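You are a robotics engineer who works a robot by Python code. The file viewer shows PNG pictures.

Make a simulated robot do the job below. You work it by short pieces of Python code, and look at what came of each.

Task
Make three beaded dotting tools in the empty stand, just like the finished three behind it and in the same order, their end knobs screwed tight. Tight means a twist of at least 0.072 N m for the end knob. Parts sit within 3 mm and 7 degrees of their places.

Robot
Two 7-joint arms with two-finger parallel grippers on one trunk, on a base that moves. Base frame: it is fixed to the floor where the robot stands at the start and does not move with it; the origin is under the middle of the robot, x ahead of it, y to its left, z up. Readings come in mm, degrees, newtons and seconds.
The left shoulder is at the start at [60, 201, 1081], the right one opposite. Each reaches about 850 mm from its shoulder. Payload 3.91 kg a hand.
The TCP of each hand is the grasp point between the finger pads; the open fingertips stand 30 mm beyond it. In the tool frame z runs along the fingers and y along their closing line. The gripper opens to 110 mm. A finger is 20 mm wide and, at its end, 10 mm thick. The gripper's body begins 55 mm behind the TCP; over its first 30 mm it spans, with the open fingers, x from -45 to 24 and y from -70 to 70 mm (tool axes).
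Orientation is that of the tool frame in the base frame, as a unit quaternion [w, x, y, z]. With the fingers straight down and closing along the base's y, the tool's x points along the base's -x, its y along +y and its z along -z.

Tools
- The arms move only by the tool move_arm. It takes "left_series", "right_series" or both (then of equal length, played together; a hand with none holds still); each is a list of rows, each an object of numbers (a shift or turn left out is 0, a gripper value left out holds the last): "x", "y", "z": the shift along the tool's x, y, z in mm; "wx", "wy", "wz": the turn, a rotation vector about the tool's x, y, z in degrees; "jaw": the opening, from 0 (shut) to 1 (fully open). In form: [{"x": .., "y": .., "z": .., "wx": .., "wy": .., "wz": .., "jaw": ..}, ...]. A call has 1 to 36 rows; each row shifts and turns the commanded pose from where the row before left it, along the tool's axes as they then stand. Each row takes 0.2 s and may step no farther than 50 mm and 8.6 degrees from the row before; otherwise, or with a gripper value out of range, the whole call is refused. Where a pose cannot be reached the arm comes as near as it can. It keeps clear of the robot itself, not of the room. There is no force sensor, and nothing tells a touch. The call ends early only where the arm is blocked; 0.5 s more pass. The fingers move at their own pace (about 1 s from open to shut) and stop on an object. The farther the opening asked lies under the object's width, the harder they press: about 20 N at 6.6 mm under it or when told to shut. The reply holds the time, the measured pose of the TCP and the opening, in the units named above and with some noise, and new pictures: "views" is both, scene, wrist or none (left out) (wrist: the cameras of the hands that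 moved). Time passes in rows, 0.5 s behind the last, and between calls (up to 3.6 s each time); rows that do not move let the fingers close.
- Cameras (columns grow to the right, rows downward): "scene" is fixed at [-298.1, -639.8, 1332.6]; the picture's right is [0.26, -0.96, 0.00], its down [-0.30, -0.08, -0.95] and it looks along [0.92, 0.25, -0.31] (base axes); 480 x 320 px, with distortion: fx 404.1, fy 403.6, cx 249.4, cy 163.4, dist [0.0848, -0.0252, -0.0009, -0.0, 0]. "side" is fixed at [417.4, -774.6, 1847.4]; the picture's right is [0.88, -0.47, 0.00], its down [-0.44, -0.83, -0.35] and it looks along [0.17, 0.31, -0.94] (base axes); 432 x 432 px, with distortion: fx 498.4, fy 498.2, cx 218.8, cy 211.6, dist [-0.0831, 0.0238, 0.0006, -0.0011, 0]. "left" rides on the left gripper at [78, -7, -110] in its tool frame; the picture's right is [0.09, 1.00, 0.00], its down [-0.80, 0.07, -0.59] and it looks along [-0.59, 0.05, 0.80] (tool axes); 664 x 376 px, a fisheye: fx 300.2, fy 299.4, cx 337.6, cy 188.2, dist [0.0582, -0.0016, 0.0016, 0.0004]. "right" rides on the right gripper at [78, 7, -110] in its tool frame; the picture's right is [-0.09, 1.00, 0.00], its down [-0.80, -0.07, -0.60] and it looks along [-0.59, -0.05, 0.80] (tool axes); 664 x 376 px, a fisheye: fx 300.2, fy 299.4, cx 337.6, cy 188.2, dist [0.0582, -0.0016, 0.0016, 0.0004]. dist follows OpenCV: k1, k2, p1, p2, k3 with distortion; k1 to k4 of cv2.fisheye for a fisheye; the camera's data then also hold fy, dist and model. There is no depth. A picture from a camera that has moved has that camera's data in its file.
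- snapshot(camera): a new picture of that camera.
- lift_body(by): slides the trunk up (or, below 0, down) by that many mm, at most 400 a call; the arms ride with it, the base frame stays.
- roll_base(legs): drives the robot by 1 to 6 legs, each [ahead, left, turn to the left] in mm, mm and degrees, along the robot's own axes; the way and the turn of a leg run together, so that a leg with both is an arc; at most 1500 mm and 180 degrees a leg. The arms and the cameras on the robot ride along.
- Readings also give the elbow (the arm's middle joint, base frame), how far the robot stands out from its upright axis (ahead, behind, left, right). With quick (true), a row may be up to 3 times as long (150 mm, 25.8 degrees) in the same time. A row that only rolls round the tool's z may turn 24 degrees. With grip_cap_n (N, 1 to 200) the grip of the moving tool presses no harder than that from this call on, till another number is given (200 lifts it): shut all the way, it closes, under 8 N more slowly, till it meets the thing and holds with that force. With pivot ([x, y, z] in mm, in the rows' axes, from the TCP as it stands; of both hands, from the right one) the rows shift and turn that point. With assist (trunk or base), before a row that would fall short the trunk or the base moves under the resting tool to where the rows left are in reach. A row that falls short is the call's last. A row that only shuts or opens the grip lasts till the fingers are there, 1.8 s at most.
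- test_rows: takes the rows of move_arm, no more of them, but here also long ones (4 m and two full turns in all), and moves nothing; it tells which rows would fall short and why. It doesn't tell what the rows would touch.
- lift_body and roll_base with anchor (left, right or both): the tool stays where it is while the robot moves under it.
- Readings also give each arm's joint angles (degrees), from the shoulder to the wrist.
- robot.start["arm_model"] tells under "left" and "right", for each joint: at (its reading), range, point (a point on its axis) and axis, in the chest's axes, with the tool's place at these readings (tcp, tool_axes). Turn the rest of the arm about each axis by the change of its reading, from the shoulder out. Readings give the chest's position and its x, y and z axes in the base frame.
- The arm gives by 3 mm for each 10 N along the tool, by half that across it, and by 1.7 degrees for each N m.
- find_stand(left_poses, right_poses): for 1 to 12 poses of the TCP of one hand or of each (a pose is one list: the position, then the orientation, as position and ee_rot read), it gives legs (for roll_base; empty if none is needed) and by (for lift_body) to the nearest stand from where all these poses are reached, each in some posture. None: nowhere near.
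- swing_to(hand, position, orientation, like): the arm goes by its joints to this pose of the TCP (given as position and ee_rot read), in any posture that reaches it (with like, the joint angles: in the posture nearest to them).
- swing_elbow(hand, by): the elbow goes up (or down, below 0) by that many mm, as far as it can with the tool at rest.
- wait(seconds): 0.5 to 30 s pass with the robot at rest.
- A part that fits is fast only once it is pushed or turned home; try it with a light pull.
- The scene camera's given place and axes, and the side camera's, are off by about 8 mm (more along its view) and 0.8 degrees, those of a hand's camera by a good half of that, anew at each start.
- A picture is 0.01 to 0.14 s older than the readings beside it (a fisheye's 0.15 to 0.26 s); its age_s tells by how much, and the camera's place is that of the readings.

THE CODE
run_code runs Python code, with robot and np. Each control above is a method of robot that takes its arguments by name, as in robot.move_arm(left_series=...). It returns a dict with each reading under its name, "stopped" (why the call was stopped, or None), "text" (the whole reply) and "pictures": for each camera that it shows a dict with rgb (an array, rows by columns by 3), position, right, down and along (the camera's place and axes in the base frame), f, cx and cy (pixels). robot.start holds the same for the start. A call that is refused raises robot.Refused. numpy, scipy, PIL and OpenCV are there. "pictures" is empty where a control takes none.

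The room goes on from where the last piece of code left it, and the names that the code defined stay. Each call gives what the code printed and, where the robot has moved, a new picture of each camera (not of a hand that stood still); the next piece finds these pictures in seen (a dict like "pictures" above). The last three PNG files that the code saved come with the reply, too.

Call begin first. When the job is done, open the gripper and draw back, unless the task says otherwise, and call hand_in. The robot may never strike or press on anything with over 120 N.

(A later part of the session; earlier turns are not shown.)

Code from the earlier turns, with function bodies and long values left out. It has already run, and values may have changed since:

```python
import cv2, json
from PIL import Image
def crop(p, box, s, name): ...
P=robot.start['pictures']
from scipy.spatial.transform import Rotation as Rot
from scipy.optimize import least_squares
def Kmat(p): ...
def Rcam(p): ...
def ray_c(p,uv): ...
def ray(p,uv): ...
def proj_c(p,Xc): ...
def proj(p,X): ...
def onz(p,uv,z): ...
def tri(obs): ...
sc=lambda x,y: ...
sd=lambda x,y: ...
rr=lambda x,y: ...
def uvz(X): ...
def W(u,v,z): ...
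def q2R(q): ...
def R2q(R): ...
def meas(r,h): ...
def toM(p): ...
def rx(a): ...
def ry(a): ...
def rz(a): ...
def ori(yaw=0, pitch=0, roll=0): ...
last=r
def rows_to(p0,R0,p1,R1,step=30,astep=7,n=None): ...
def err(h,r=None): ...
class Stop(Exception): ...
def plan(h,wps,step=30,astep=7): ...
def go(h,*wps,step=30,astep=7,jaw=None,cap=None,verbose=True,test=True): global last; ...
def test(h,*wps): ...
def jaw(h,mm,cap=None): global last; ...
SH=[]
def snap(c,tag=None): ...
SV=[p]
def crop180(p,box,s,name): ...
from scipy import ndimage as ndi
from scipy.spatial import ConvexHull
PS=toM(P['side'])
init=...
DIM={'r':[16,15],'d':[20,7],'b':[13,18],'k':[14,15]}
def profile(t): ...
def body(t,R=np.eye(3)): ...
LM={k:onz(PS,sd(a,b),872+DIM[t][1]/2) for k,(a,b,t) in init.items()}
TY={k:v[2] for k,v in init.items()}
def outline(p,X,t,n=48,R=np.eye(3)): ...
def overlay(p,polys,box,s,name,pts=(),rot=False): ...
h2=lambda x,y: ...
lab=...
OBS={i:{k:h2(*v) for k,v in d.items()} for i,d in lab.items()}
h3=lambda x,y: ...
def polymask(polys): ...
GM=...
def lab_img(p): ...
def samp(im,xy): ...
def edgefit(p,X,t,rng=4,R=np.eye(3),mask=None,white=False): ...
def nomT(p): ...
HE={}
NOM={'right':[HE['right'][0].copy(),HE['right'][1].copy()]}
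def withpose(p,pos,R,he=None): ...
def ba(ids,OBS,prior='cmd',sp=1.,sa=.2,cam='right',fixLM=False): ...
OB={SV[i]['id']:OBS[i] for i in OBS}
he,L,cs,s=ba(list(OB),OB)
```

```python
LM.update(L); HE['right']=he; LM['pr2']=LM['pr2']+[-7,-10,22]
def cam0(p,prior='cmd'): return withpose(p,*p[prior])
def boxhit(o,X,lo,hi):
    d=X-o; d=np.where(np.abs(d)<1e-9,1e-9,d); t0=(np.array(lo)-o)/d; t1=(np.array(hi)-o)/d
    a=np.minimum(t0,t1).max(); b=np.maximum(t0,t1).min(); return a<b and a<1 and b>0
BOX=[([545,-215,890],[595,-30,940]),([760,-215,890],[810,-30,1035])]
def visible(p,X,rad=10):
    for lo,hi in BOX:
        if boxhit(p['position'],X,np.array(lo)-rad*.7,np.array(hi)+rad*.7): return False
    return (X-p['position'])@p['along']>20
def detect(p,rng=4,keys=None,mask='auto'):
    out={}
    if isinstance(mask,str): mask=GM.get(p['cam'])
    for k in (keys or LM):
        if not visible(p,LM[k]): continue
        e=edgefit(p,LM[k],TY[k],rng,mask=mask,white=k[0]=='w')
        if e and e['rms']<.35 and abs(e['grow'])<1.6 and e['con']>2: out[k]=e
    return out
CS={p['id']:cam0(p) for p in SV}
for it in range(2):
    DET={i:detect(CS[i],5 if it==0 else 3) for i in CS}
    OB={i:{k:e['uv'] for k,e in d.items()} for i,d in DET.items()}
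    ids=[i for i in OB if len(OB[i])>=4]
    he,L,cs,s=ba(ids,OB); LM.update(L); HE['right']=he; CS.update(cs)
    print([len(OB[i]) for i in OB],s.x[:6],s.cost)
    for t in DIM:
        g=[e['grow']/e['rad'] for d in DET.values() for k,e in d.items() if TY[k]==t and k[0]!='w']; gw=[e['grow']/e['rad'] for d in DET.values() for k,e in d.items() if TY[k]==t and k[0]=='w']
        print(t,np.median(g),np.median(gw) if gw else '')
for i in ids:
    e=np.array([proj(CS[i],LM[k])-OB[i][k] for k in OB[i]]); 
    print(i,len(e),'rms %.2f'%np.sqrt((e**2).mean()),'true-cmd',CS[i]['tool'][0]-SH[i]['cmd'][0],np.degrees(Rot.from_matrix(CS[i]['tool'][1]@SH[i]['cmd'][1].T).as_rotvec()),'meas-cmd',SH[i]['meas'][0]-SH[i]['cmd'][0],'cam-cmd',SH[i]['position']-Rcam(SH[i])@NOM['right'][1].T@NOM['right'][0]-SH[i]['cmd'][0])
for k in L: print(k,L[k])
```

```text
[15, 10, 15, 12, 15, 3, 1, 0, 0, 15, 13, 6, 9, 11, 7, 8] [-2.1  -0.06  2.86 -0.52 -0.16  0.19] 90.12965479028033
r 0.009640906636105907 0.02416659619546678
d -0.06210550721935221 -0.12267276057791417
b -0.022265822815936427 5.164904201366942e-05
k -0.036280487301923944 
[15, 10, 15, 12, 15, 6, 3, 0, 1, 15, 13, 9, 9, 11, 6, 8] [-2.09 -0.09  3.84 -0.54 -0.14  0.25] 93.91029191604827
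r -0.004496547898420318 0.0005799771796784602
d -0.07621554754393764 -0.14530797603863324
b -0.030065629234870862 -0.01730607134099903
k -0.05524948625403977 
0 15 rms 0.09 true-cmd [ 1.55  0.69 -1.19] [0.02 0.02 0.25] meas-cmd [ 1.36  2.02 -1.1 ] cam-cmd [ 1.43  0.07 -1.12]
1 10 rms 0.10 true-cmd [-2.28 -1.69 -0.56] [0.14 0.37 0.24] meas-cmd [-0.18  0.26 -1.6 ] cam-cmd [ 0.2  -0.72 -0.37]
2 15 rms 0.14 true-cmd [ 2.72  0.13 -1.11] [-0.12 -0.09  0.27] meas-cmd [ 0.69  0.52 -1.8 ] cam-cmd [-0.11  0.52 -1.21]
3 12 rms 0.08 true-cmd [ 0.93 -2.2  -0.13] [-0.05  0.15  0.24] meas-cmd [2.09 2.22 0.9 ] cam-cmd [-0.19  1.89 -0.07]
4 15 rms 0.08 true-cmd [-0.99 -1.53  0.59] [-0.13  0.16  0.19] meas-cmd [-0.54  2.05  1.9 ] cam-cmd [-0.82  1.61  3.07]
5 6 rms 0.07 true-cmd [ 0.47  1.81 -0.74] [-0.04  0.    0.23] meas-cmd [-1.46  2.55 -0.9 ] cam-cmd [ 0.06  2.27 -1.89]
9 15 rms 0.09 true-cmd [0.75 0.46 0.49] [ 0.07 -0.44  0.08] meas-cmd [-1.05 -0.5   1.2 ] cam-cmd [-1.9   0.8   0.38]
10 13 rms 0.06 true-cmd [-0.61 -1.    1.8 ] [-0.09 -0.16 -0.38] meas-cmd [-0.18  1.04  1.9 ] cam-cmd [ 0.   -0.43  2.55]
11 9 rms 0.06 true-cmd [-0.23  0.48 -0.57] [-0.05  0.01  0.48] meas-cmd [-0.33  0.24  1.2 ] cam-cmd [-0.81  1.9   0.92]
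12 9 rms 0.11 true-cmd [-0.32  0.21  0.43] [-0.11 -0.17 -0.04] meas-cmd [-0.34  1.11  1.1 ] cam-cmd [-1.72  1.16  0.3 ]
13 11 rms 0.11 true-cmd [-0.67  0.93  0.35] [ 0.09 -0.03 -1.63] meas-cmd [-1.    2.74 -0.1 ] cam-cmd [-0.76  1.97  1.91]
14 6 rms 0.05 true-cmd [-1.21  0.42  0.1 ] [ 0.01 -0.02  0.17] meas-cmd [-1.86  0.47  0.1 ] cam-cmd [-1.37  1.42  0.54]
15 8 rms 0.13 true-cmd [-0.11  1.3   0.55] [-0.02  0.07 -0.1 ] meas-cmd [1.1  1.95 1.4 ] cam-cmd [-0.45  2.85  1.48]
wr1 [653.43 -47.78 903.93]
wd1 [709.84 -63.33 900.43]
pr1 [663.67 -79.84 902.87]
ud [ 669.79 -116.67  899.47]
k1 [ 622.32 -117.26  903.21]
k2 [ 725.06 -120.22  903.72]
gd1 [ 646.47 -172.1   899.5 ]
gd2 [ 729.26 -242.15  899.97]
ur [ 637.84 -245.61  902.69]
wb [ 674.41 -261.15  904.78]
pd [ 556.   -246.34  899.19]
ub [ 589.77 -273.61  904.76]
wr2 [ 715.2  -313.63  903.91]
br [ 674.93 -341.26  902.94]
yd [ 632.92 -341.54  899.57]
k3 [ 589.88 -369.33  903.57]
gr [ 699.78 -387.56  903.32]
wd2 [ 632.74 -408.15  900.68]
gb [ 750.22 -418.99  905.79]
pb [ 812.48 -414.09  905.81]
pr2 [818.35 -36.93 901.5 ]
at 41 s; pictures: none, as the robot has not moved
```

```python
def settle(t=0.6):
    global last
    last=robot.wait(seconds=t); return last
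def look(h,t=0.6):
    settle(t); return snap(h)
SV2=[]
for pos,o in [([560,-110,1040],ori(0)),([640,-110,1030],ori(0)),([640,-130,1030],ori(45)),([620,-130,1030],ori(-45)),([620,-250,1030],ori(-90)),([620,-250,1040],ori(-20,-15,15)),([640,-350,1020],ori(0)),([720,-340,1000],ori(0)),([680,-300,1020],ori(70)),([620,-260,1040],ori(20,20,-15)),([560,-250,1020],ori(0,10)),([620,-220,1100],ori(0,0)),([600,-130,1010],ori(0,0))]:
    t=test('right',(pos,o))
    if 'every row' not in t: print(pos,t); continue
    go('right',(pos,o),verbose=False); SV2.append(look('right'))
CS={p['id']:cam0(p) for p in SV2}
def refine(CS,prior='cmd',cam='right',fixLM=False,its=2):
    for it in range(its):
        DET={i:detect(CS[i],5 if it==0 else 3) for i in CS}
        OB={i:{k:e['uv'] for k,e in d.items()} for i,d in DET.items()}
        ids=[i for i in OB if len(OB[i])>=4]
        he,L,cs,s=ba(ids,OB,prior,cam=cam,fixLM=fixLM); LM.update(L); HE[cam]=he; CS.update(cs)
        print([len(OB[i]) for i in OB],s.x[:6],s.cost)
    for i in ids:
        e=np.array([proj(CS[i],LM[k])-OB[i][k] for k in OB[i]]); 
        print(i,len(e),'rms %.2f'%np.sqrt((e**2).mean()),'true-cmd',CS[i]['tool'][0]-SH[i]['cmd'][0],np.degrees(Rot.from_matrix(CS[i]['tool'][1]@SH[i]['cmd'][1].T).as_rotvec()),'meas-cmd',SH[i]['meas'][0]-SH[i]['cmd'][0],np.degrees(Rot.from_matrix(SH[i]['meas'][1]@SH[i]['cmd'][1].T).as_rotvec()),'cam-cmd',SH[i]['position']-Rcam(SH[i])@NOM[cam][1].T@NOM[cam][0]-SH[i]['cmd'][0])
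    return DET,OB
DIM['d']=[18.5,6.5]; DIM['b']=[12.5,18]; DIM['k']=[13.3,14.5]
DET,OB=refine(CS)
for k in LM: print(k,LM[k])
```

```text
[13, 16, 11, 10, 11, 13, 16, 9, 11, 11, 8, 14, 13] [-1.05 -0.22  6.03 -0.36 -0.35  0.36] 44.46374201911451
[13, 16, 11, 10, 9, 13, 16, 9, 11, 10, 8, 15, 12] [-1.07 -0.29  5.99 -0.35 -0.34  0.37] 41.9862310675689
16 13 rms 0.08 true-cmd [-0.76  0.01 -0.08] [ 0.17  0.11 -0.19] meas-cmd [-1.51  1.99  0.6 ] [0.11 0.02 0.02] cam-cmd [-1.46  1.31  0.86]
17 16 rms 0.14 true-cmd [-0.22 -0.66  1.42] [ 0.12  0.11 -0.2 ] meas-cmd [-1.98  1.65  3.5 ] [0.11 0.02 0.02] cam-cmd [-2.28  1.27  2.82]
18 11 rms 0.15 true-cmd [-0.18  0.79  1.59] [-0.14  0.04 -0.1 ] meas-cmd [-0.61  2.28  2.2 ] [-0.26 -0.03  0.14] cam-cmd [-0.86  3.17  2.39]
19 10 rms 0.07 true-cmd [-0.16 -0.64  0.01] [-0.17 -0.04 -0.1 ] meas-cmd [-1.57  0.34  0.6 ] [-0.14 -0.09  0.08] cam-cmd [-1.57  1.79  2.13]
20 9 rms 0.07 true-cmd [ 0.65  0.24 -0.67] [ 0.01 -0.05 -0.  ] meas-cmd [1.53 3.72 0.4 ] [0.04 0.25 0.22] cam-cmd [0.55 5.21 0.55]
21 13 rms 0.13 true-cmd [ 0.21  0.31 -0.49] [-0.07 -0.02 -0.16] meas-cmd [-1.07  2.37  0.6 ] [-0.06  0.12  0.02] cam-cmd [-0.77  1.83  0.5 ]
22 16 rms 0.10 true-cmd [-0.93 -0.59  1.41] [ 0.14 -0.05  0.22] meas-cmd [-0.5   0.79  3.3 ] [ 0.13 -0.09  0.37] cam-cmd [-1.46  3.02  2.57]
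23 9 rms 0.07 true-cmd [-0.1  -0.19 -0.89] [0.08 0.02 0.19] meas-cmd [ 0.45  2.52 -0.9 ] [ 0.15 -0.21  0.26] cam-cmd [-0.7   1.8   0.61]
24 11 rms 0.11 true-cmd [ 0.17  0.02 -0.92] [-0.07 -0.05 -0.05] meas-cmd [1.08 2.43 1.2 ] [-0.16  0.    0.17] cam-cmd [ 1.1   3.27 -0.28]
25 10 rms 0.07 true-cmd [ 0.76  0.53 -0.31] [-0.03 -0.08  0.21] meas-cmd [0.05 2.37 0.9 ] [0.04 0.03 0.39] cam-cmd [0.24 2.82 2.09]
26 8 rms 0.07 true-cmd [ 0.73  0.3  -0.11] [-0.19 -0.06  0.13] meas-cmd [0.16 2.57 0.3 ] [-0.4   0.04  0.26] cam-cmd [0.62 1.58 0.34]
27 15 rms 0.07 true-cmd [ 1.15 -1.35 -1.26] [-0.13 -0.08 -0.04] meas-cmd [1.81 0.04 0.3 ] [-0.11 -0.02  0.26] cam-cmd [ 1.01  0.08 -0.6 ]
28 12 rms 0.06 true-cmd [-1.31  1.21  0.3 ] [-0.04  0.04 -0.02] meas-cmd [-2.23  3.49  2.6 ] [-0.11 -0.02  0.15] cam-cmd [-3.03  2.5   1.62]
wr1 [654.01 -49.84 900.53]
wd1 [709.99 -65.99 897.04]
pr1 [663.87 -82.03 899.43]
ud [ 669.7  -118.95  896.02]
k1 [ 622.19 -119.31  900.1 ]
k2 [ 725.07 -122.78  899.98]
gd1 [ 646.1  -174.25  896.06]
gd2 [ 728.64 -244.86  896.12]
ur [ 636.98 -247.68  899.41]
wb [ 673.98 -263.82  901.51]
pd [ 555.16 -247.96  896.03]
ub [ 588.78 -275.4   901.73]
wr2 [ 714.11 -316.23  900.45]
br [ 673.54 -343.7   899.48]
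yd [ 631.53 -343.64  896.26]
k3 [ 588.34 -371.4   900.09]
gr [ 698.18 -390.29  899.69]
wd2 [ 630.98 -410.52  897.01]
gb [ 748.75 -422.38  901.73]
pb [ 811.41 -417.88  901.39]
pr2 [818.35 -36.93 901.5 ]
at 72 s; pictures: scene, right, side
```

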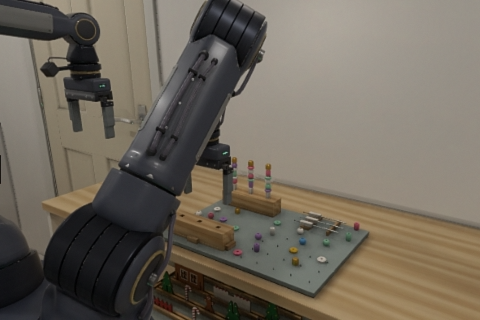

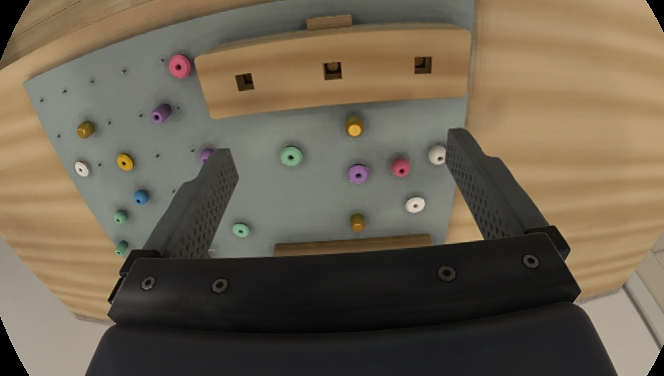

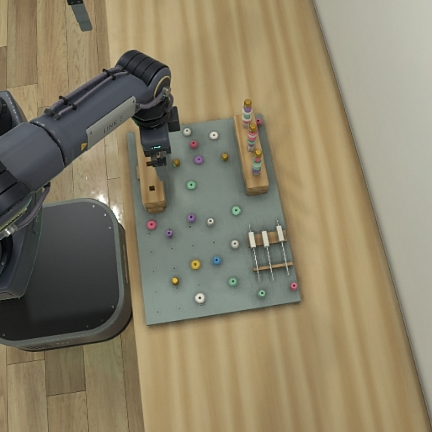

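```python
ids=list(OB)
he,L,cs,s=ba(ids,OB,'meas',sp=.5,sa=.1); print(s.x[:6],s.cost)
cov=np.linalg.inv(s.jac.T@s.jac); print(np.sqrt(np.diag(cov))[:6]); print(s.x[6:6+6*len(ids)].reshape(-1,6))
LM.update(L);HE['right']=he;CS.update(cs)
for k in LM: print(k,LM[k])
go('right',([480,-330,1100],ori(0,60)))
FS=[look('right')]
for w in (60,20,0):
    print(jaw('right',w)); FS.append(look('right'))
def tooloverlay(p,polys,box,s,name=None,pts=()):
    q=withpose(p,np.zeros(3),np.eye(3))
    return overlay(p,[proj(q,dens(o)) for o in polys],box,s,name,[proj(q,np.array(a,float)) for a in pts])
def dens(o,n=8):
    o=np.array(o,float); o2=np.roll(o,-1,0); t=np.linspace(0,1,n,endpoint=False)[None,:,None]
    return (o[:,None]*(1-t)+o2[:,None]*t).reshape(-1,3)
def fing(w): return [[(10,s*w/2,-20),(10,s*w/2,30),(-10,s*w/2,30),(-10,s*w/2,-20)] for s in (-1,1)]
tooloverlay(FS[0],fing(FS[0]['w']),(180,110,500,260),4,'a.png')
tooloverlay(FS[1],fing(FS[1]['w']),(230,110,450,260),6,'b.png')
Image.fromarray(np.hstack([tooloverlay(FS[i],fing(FS[i]['w']),(280,110,400,260),6) for i in (2,3)])).save('c.png')
```

```text
[-1.47 -0.39  6.74 -0.37 -0.15  0.28] 48.6669495021401
[0.39 0.4  1.   0.07 0.08 0.09]
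[[-0.4  -0.28  0.37 -0.03  0.05 -0.05]
 [ 0.32 -0.37 -0.45  0.02  0.03 -0.  ]
 [-0.16  0.44  0.65  0.04  0.02 -0.05]
 [ 0.04  1.2   0.48  0.02 -0.01  0.02]
 [-0.39 -0.45  0.18 -0.03 -0.   -0.07]
 [ 0.9  -0.15  0.13 -0.06 -0.09  0.04]
 [-0.1   0.61 -0.67 -0.03  0.02  0.04]
 [-0.38 -0.36  0.73  0.02  0.03  0.15]
 [ 0.13 -0.18 -0.74  0.   -0.02 -0.02]
 [ 0.52 -0.01 -0.02 -0.03 -0.08  0.  ]
 [ 0.35 -0.22  0.46  0.01 -0.08 -0.01]
 [-0.64  0.14 -0.24  0.01  0.08 -0.09]
 [-0.19 -0.38 -0.88  0.02  0.06  0.01]]
wr1 [652.91 -47.26 901.35]
wd1 [709.02 -63.   897.83]
pr1 [663.02 -79.34 900.12]
ud [ 669.13 -116.21  896.62]
k1 [ 621.59 -116.92  900.76]
k2 [ 724.5  -119.68  900.7 ]
gd1 [ 645.88 -171.67  896.58]
gd2 [ 728.94 -241.75  896.54]
ur [ 637.27 -245.17  899.86]
wb [ 674.24 -261.07  902.26]
pd [ 555.4  -245.93  896.62]
ub [ 589.22 -273.2   902.19]
wr2 [ 714.88 -313.24  900.86]
br [ 674.49 -340.99  899.88]
yd [ 632.47 -341.21  896.6 ]
k3 [ 589.43 -369.25  900.48]
gr [ 699.37 -387.32  900.16]
wd2 [ 632.34 -408.09  897.4 ]
gb [ 750.32 -419.24  902.01]
pb [ 812.97 -414.26  901.62]
pr2 [818.35 -36.93 901.5 ]
right at [ 480. -330. 1100.] err [0.6  2.23 2.5 ] [ 0.02 -0.31  0.3 ] w 109.8 J [-10.5, -26.4, 1.8, 151.5, -104.0, 20.6, 94.0] chestz 1080.9
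60.1
20.1
0.0
at 80 s; pictures: scene, right, side, a.png, b.png, c.png
```

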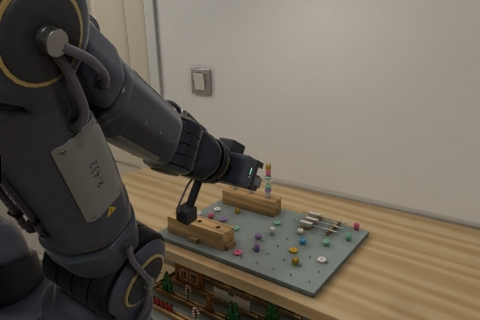

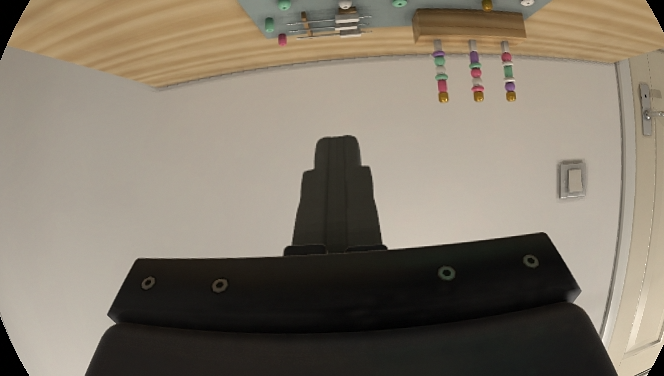

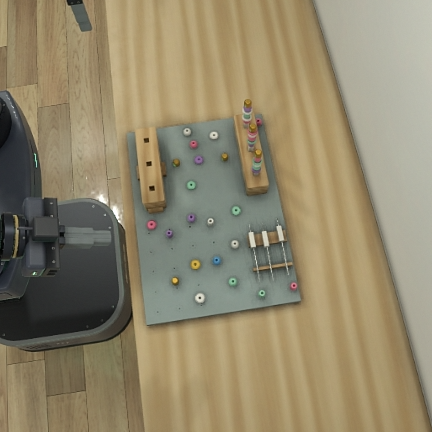

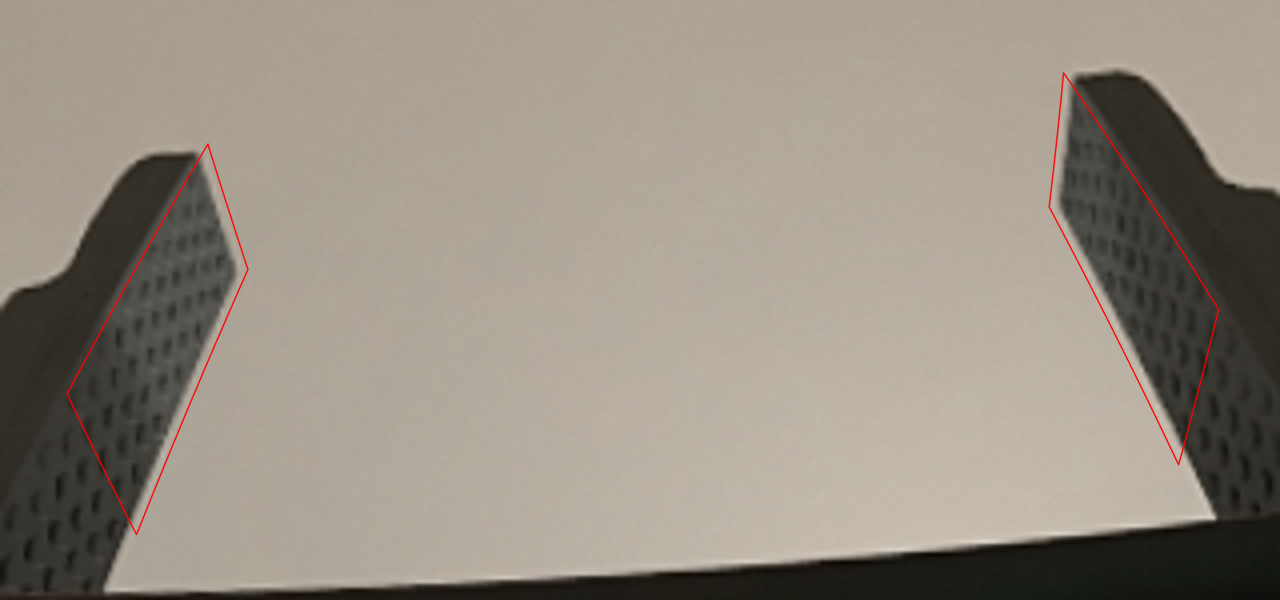

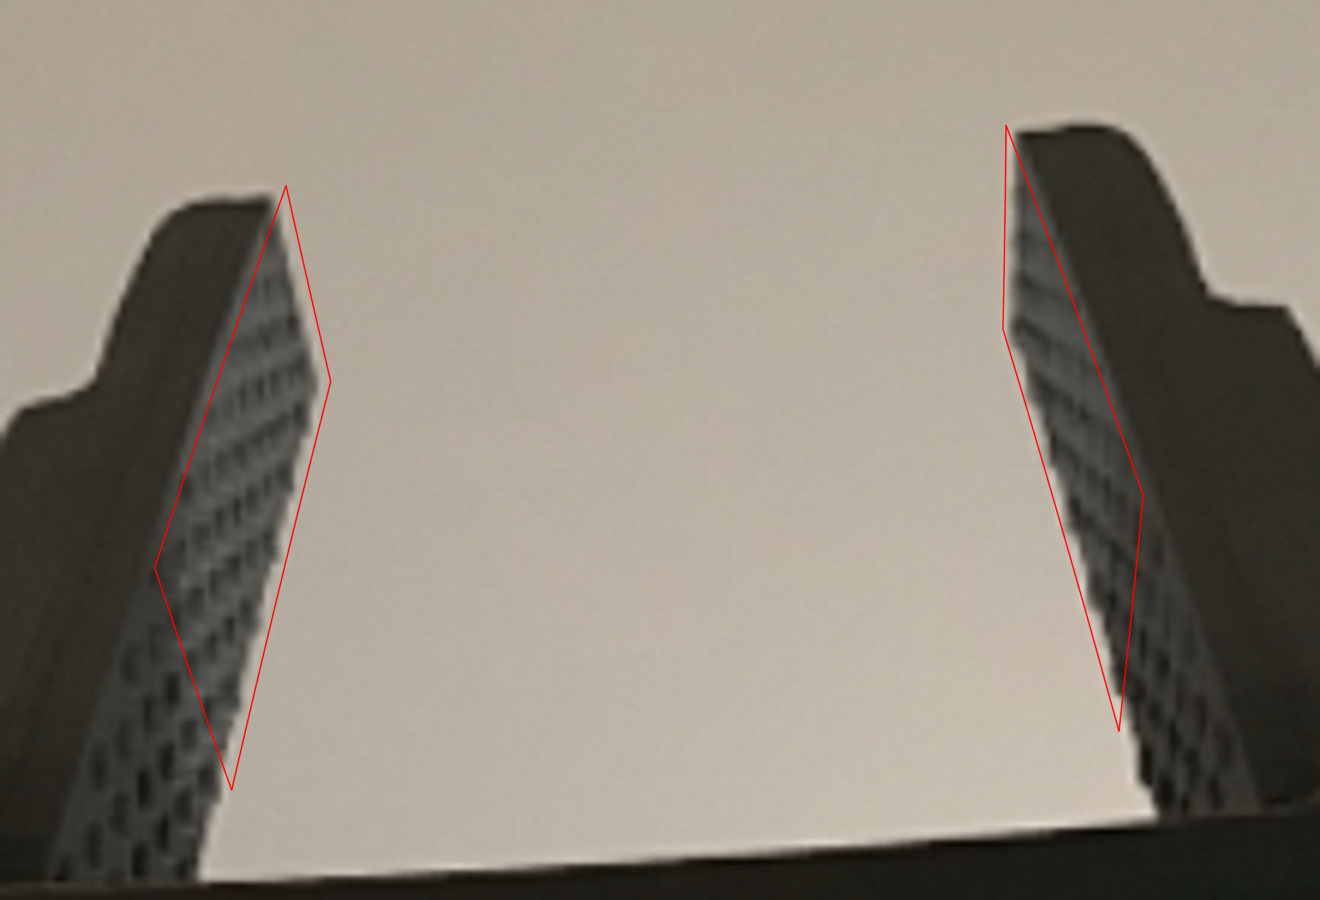

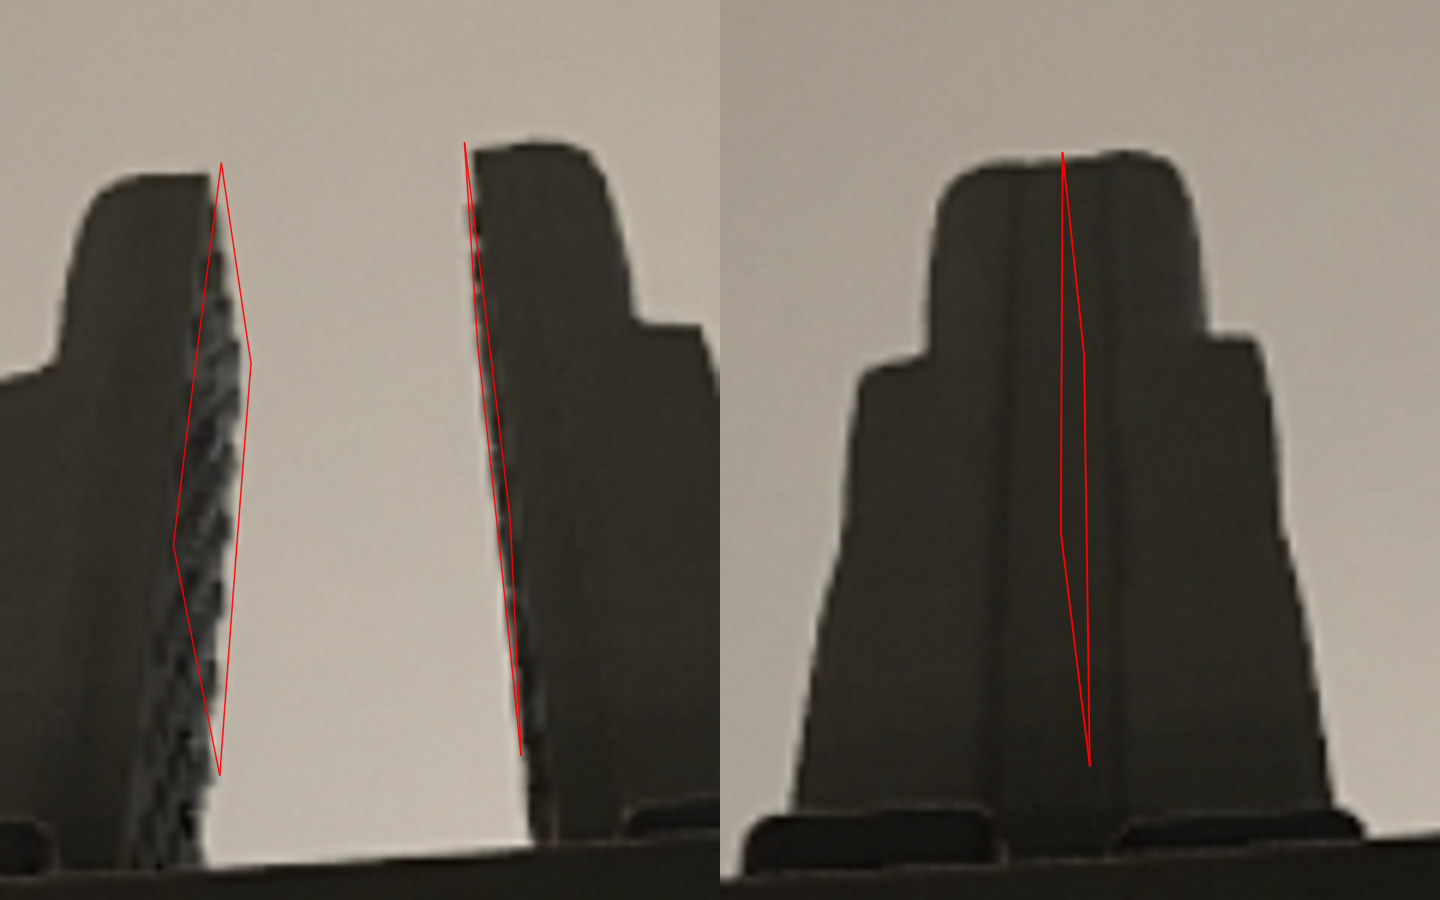

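```python
def locate(p,keys=None,mask='auto',verbose=True,sp=.6,sa=.1,rng=4):
    q=cam0(p,'meas'); pos,R=p['meas']; x=np.zeros(6)
    for it in range(2):
        d=detect(q,rng if it==0 else 2.5,keys,mask)
        if not d: break
        Xs=np.array([LM[k] for k in d]); uv=np.array([e['uv'] for e in d.values()])
        mk=lambda x:withpose(p,pos+x[:3],Rot.from_rotvec(np.radians(x[3:])).as_matrix()@R)
        def f(x):
            e=((proj(mk(x),Xs)-uv)/.2).ravel()
            return np.r_[np.sign(e)*np.sqrt(2*2*(np.sqrt(1+e*e/2)-1)),x[:3]/sp,x[3:]/sa]
        x=least_squares(f,x).x; q=mk(x)
    if verbose: print('loc',p['id'],len(d),'d',x,'rms',np.sqrt(((proj(q,Xs)-uv)**2).mean()).round(2) if d else None)
    q['nlm']=len(d)
    return q
jaw('right',110)
go('right',([600,-330,1060],ori(0,10)))
RV=[]
for pos,o in [([790,-325,985],ori(0,0)),([770,-335,965],ori(0,25)),([780,-360,990],ori(60,0)),([760,-340,990],ori(-70,0))]:
    t=test('right',(pos,o))
    if 'every row' not in t: print(pos,t); continue
    go('right',(pos,o)); RV.append(locate(look('right')))
for i,n in zip(range(3),'abc'): crop(RV[i],(220,40,440,240),6,n+'.png')
```

```text
right at [ 600. -330. 1060.] err [0.6  0.59 0.4 ] [0.09 0.01 0.08] w 109.9 J [-10.9, 15.6, -5.1, 102.7, -23.6, 55.6, 16.9] chestz 1080.1
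right at [ 790. -325.  985.] err [2.28 3.12 0.7 ] [-0.02  0.11  0.26] w 109.9 J [-3.8, 58.2, -3.8, 44.6, -17.1, 78.4, 5.6] chestz 1081.9
loc 33 2 d [ 0.61  0.22 -0.49 -0.   -0.04 -0.03] rms 0.03
right at [ 770. -335.  965.] err [0.28 1.57 1.1 ] [-0.06 -0.09  0.24] w 109.9 J [-5.8, 41.9, -8.8, 82.7, -24.5, 31.9, 14.4] chestz 1081.9
loc 34 1 d [ 1.4   0.46  0.69 -0.01 -0.04  0.05] rms 0.07
right at [ 780. -360.  990.] err [-1.41  0.55  1.  ] [ 0.07 -0.09  0.46] w 109.9 J [4.5, 54.2, 8.8, 49.4, -27.6, 78.2, -53.3] chestz 1081.9
loc 35 10 d [ 0.81  0.61 -0.53 -0.02 -0.09 -0.06] rms 0.22
right at [ 760. -340.  990.] err [0.74 1.48 1.7 ] [-0.05  0.15  0.09] w 109.9 J [-7.7, 51.5, -14.4, 56.4, -9.2, 72.8, 71.7] chestz 1079.8
loc 36 7 d [ 0.84 -0.48 -0.4   0.01 -0.07  0.08] rms 0.2
at 95 s; pictures: scene, right, side, a.png, b.png, c.png
```

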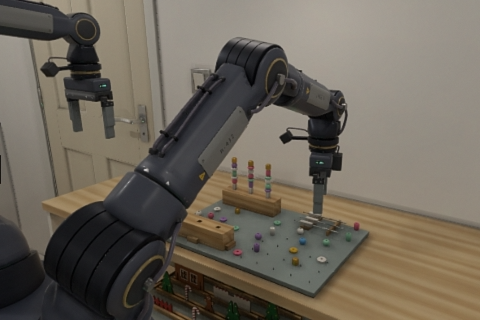

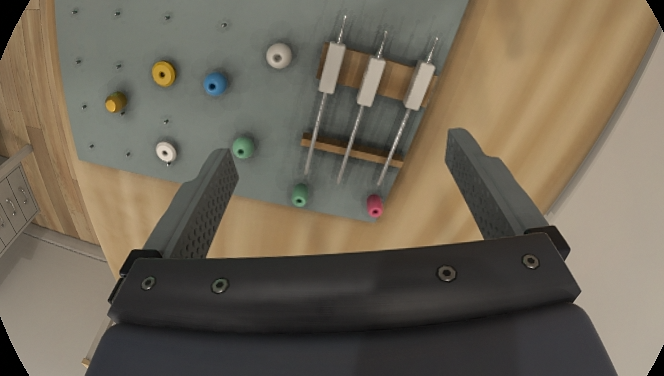

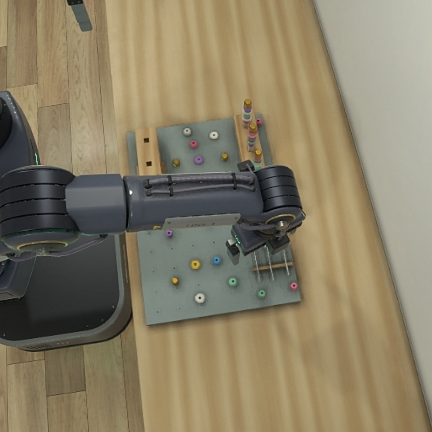

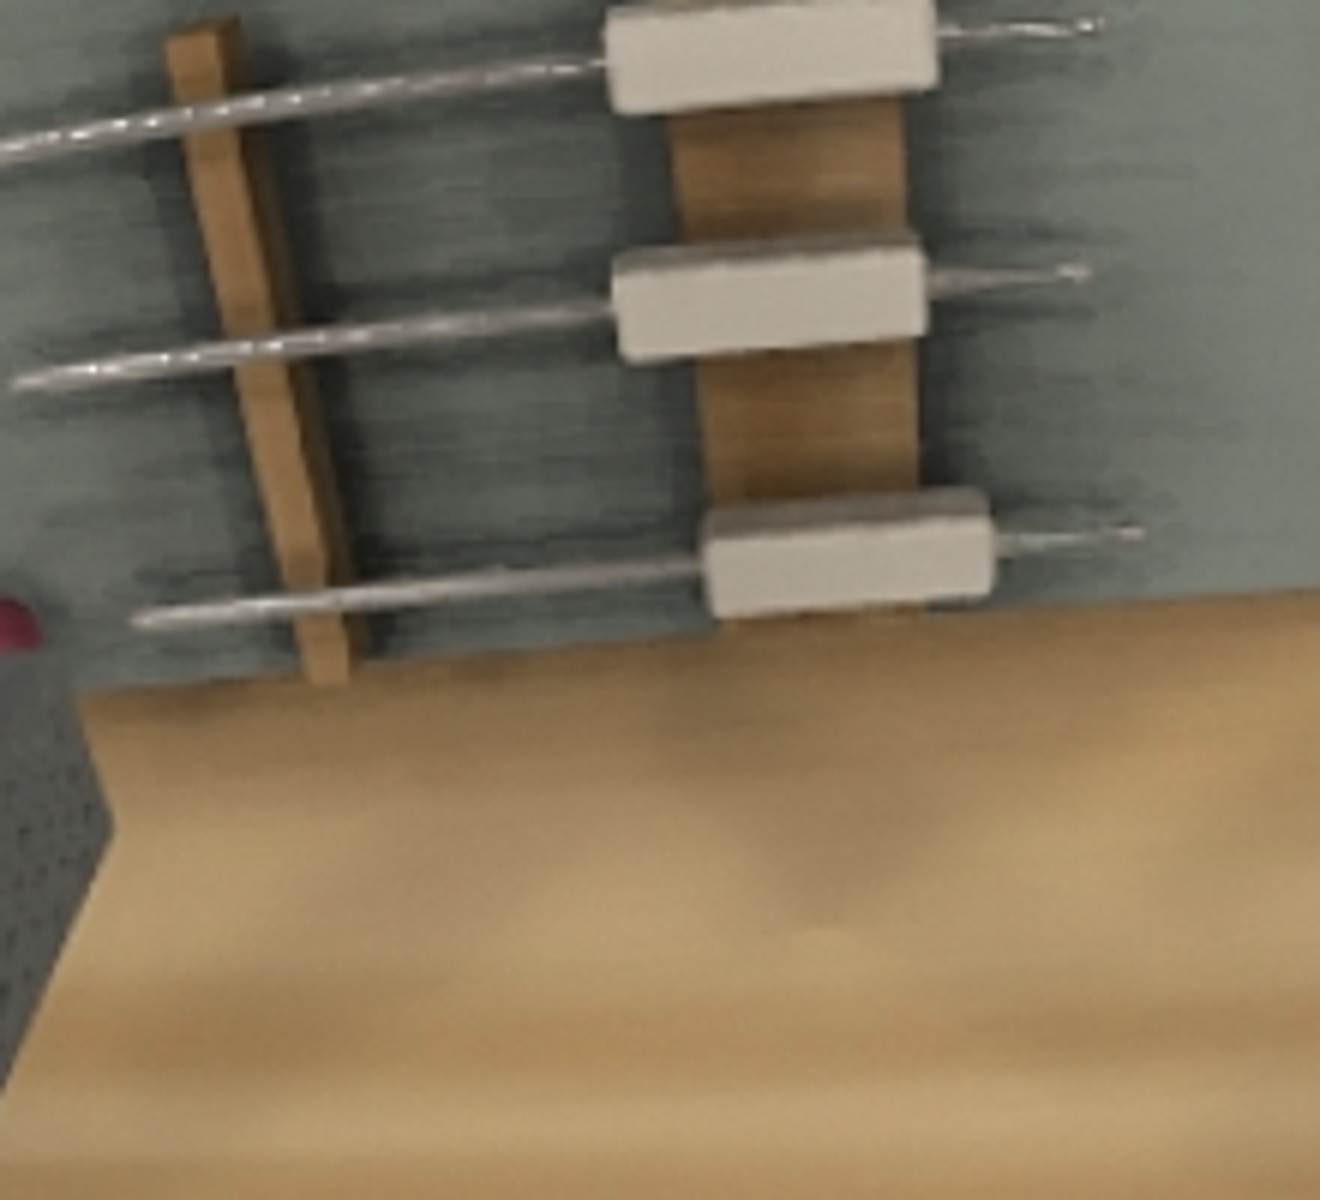

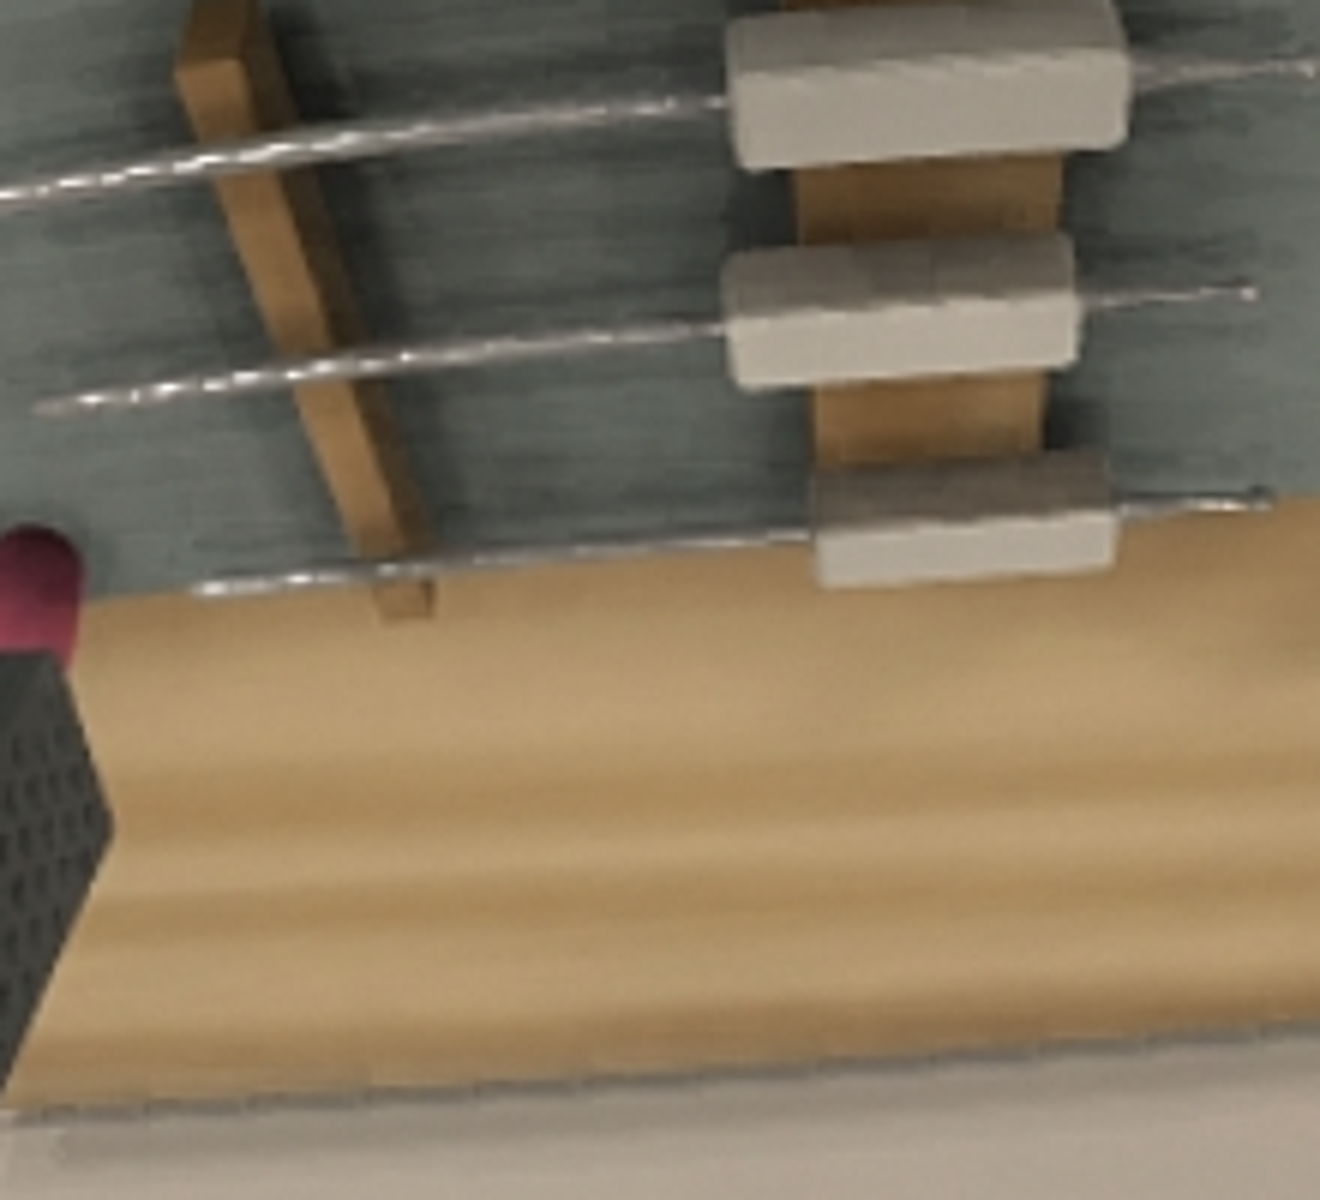

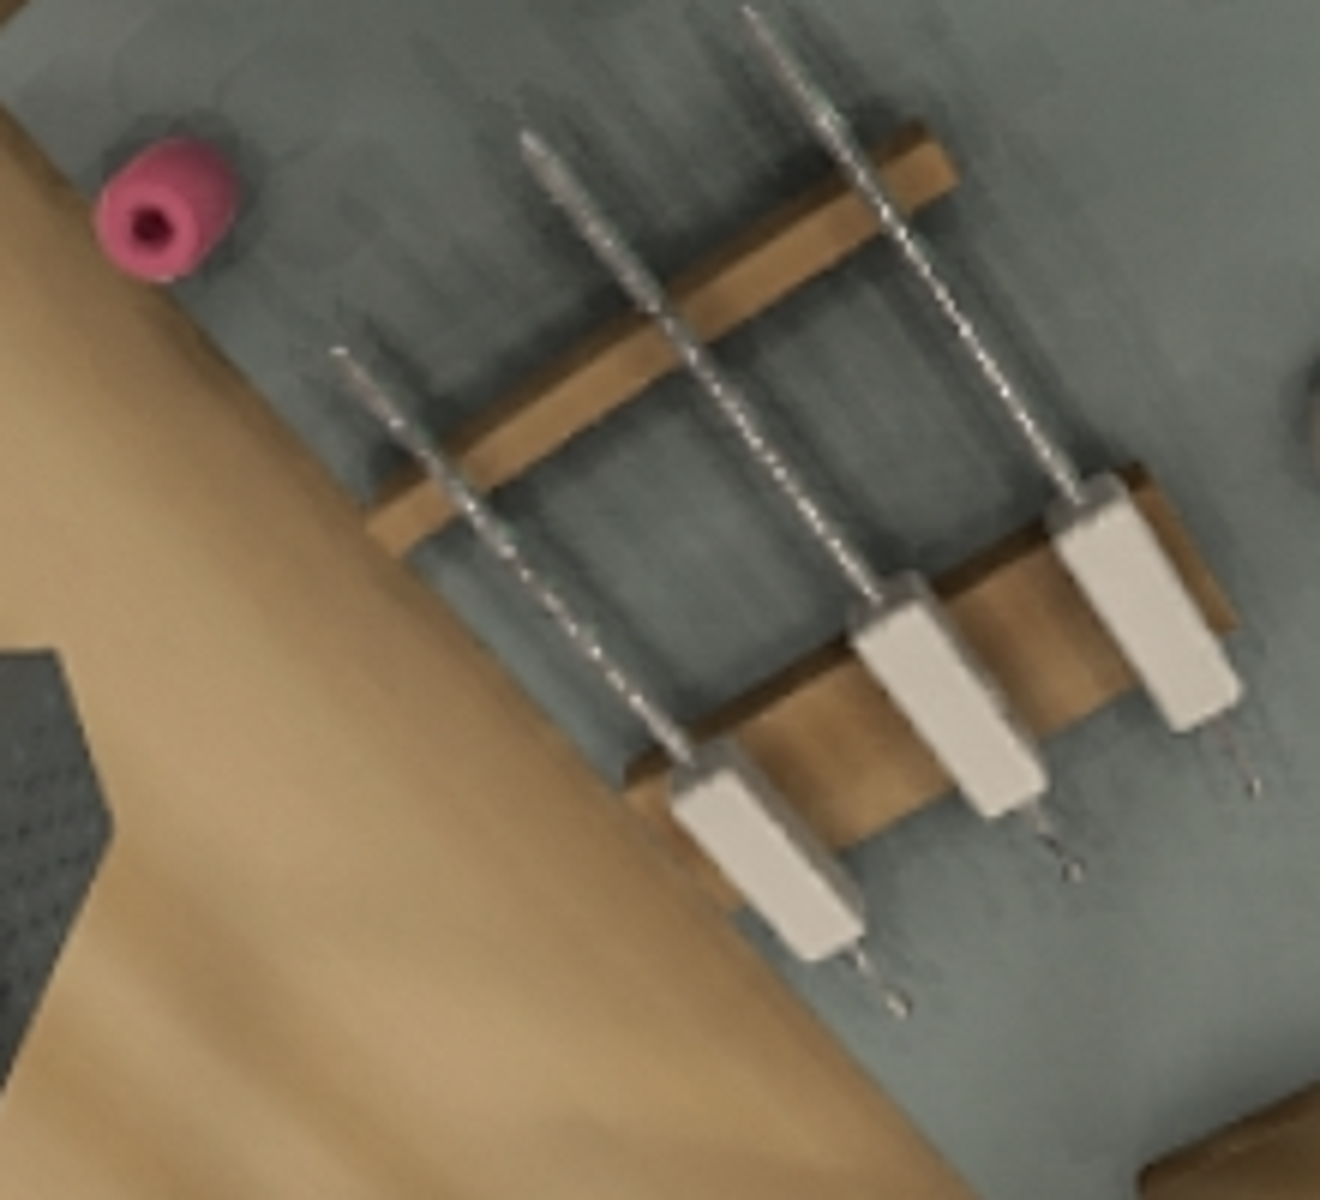

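```python
def cc(box,s): return lambda x,y:np.array([box[0]+(x+.5)/s-.5,box[1]+(y+.5)/s-.5])
c6=cc((220,40),6)
PT={'A_c1':{1:(740,78),2:(1126,497)},'A_c2':{0:(617,114),1:(745,171),2:(1057,540)},'A_c3':{0:(936,90),1:(1128,146),2:(1180,733)},'A_c4':{1:(1128,52),2:(1243,692)},
'B_c1':{0:(613,276),1:(730,320),2:(924,595)},'B_c2':{0:(626,362),1:(742,389),2:(855,637)},'B_c3':{0:(928,334),1:(1078,364),2:(988,818)},'B_c4':{0:(925,248),1:(1080,292),2:(1048,782)},
'C_c1':{0:(706,541),1:(817,534),2:(732,765)},'C_c2':{0:(714,617),1:(822,587),2:(671,804)},'C_c3':{0:(993,595),1:(1115,567),2:(810,963)},'C_c4':{0:(993,518),1:(1116,514),2:(864,931)},
'A_ball':{0:(1091,25),1:(1305,65),2:(1255,785)},'B_ball':{0:(1077,269),1:(1246,289),2:(1071,868)},'C_ball':{0:(1134,531),1:(1261,498),2:(898,1003)},
'B_top':{0:(8,386),1:(32,409),2:(524,130)},'C_top':{0:(130,623),1:(190,591),2:(335,347)}}
G={}
for k,d in PT.items():
    X,e=tri([(RV[i],c6(*v)) for i,v in d.items()]);G[k]=X;print(k,X,np.abs(e).max())
q=[CS[i] for i in (28,16,18)]
for i,n,b in zip(range(3),'abc',[(220,30,460,130),(220,90,460,190),(240,0,480,160)]): crop(q[i],b,6,n+'.png')
```

```text
A_c1 [ 744.92 -327.04  909.79] 0.4
A_c2 [ 754.16 -327.14  910.33] 0.3
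A_c3 [ 754.15 -295.83  910.23] 0.5
A_c4 [ 744.79 -296.39  909.78] 0.1
B_c1 [ 770.61 -329.53  910.51] 0.6
B_c2 [ 780.21 -329.15  909.95] 0.6
B_c3 [ 780.14 -297.78  909.62] 0.2
B_c4 [ 771.18 -297.98  909.23] 0.5
C_c1 [ 801.77 -322.85  910.29] 0.3
C_c2 [ 811.15 -322.61  910.2 ] 0.5
C_c3 [ 811.1  -291.28  910.04] 0.3
C_c4 [ 802.17 -291.63  909.83] 0.6
A_ball [ 749.65 -279.88  905.46] 0.4
B_ball [ 775.92 -281.25  904.76] 0.5
C_ball [ 807.06 -274.49  904.75] 0.2
B_top [ 775.92 -397.67  906.18] 0.3
C_top [ 807.15 -391.16  906.02] 0.3
at 95 s; pictures: a.png, b.png, c.png
```

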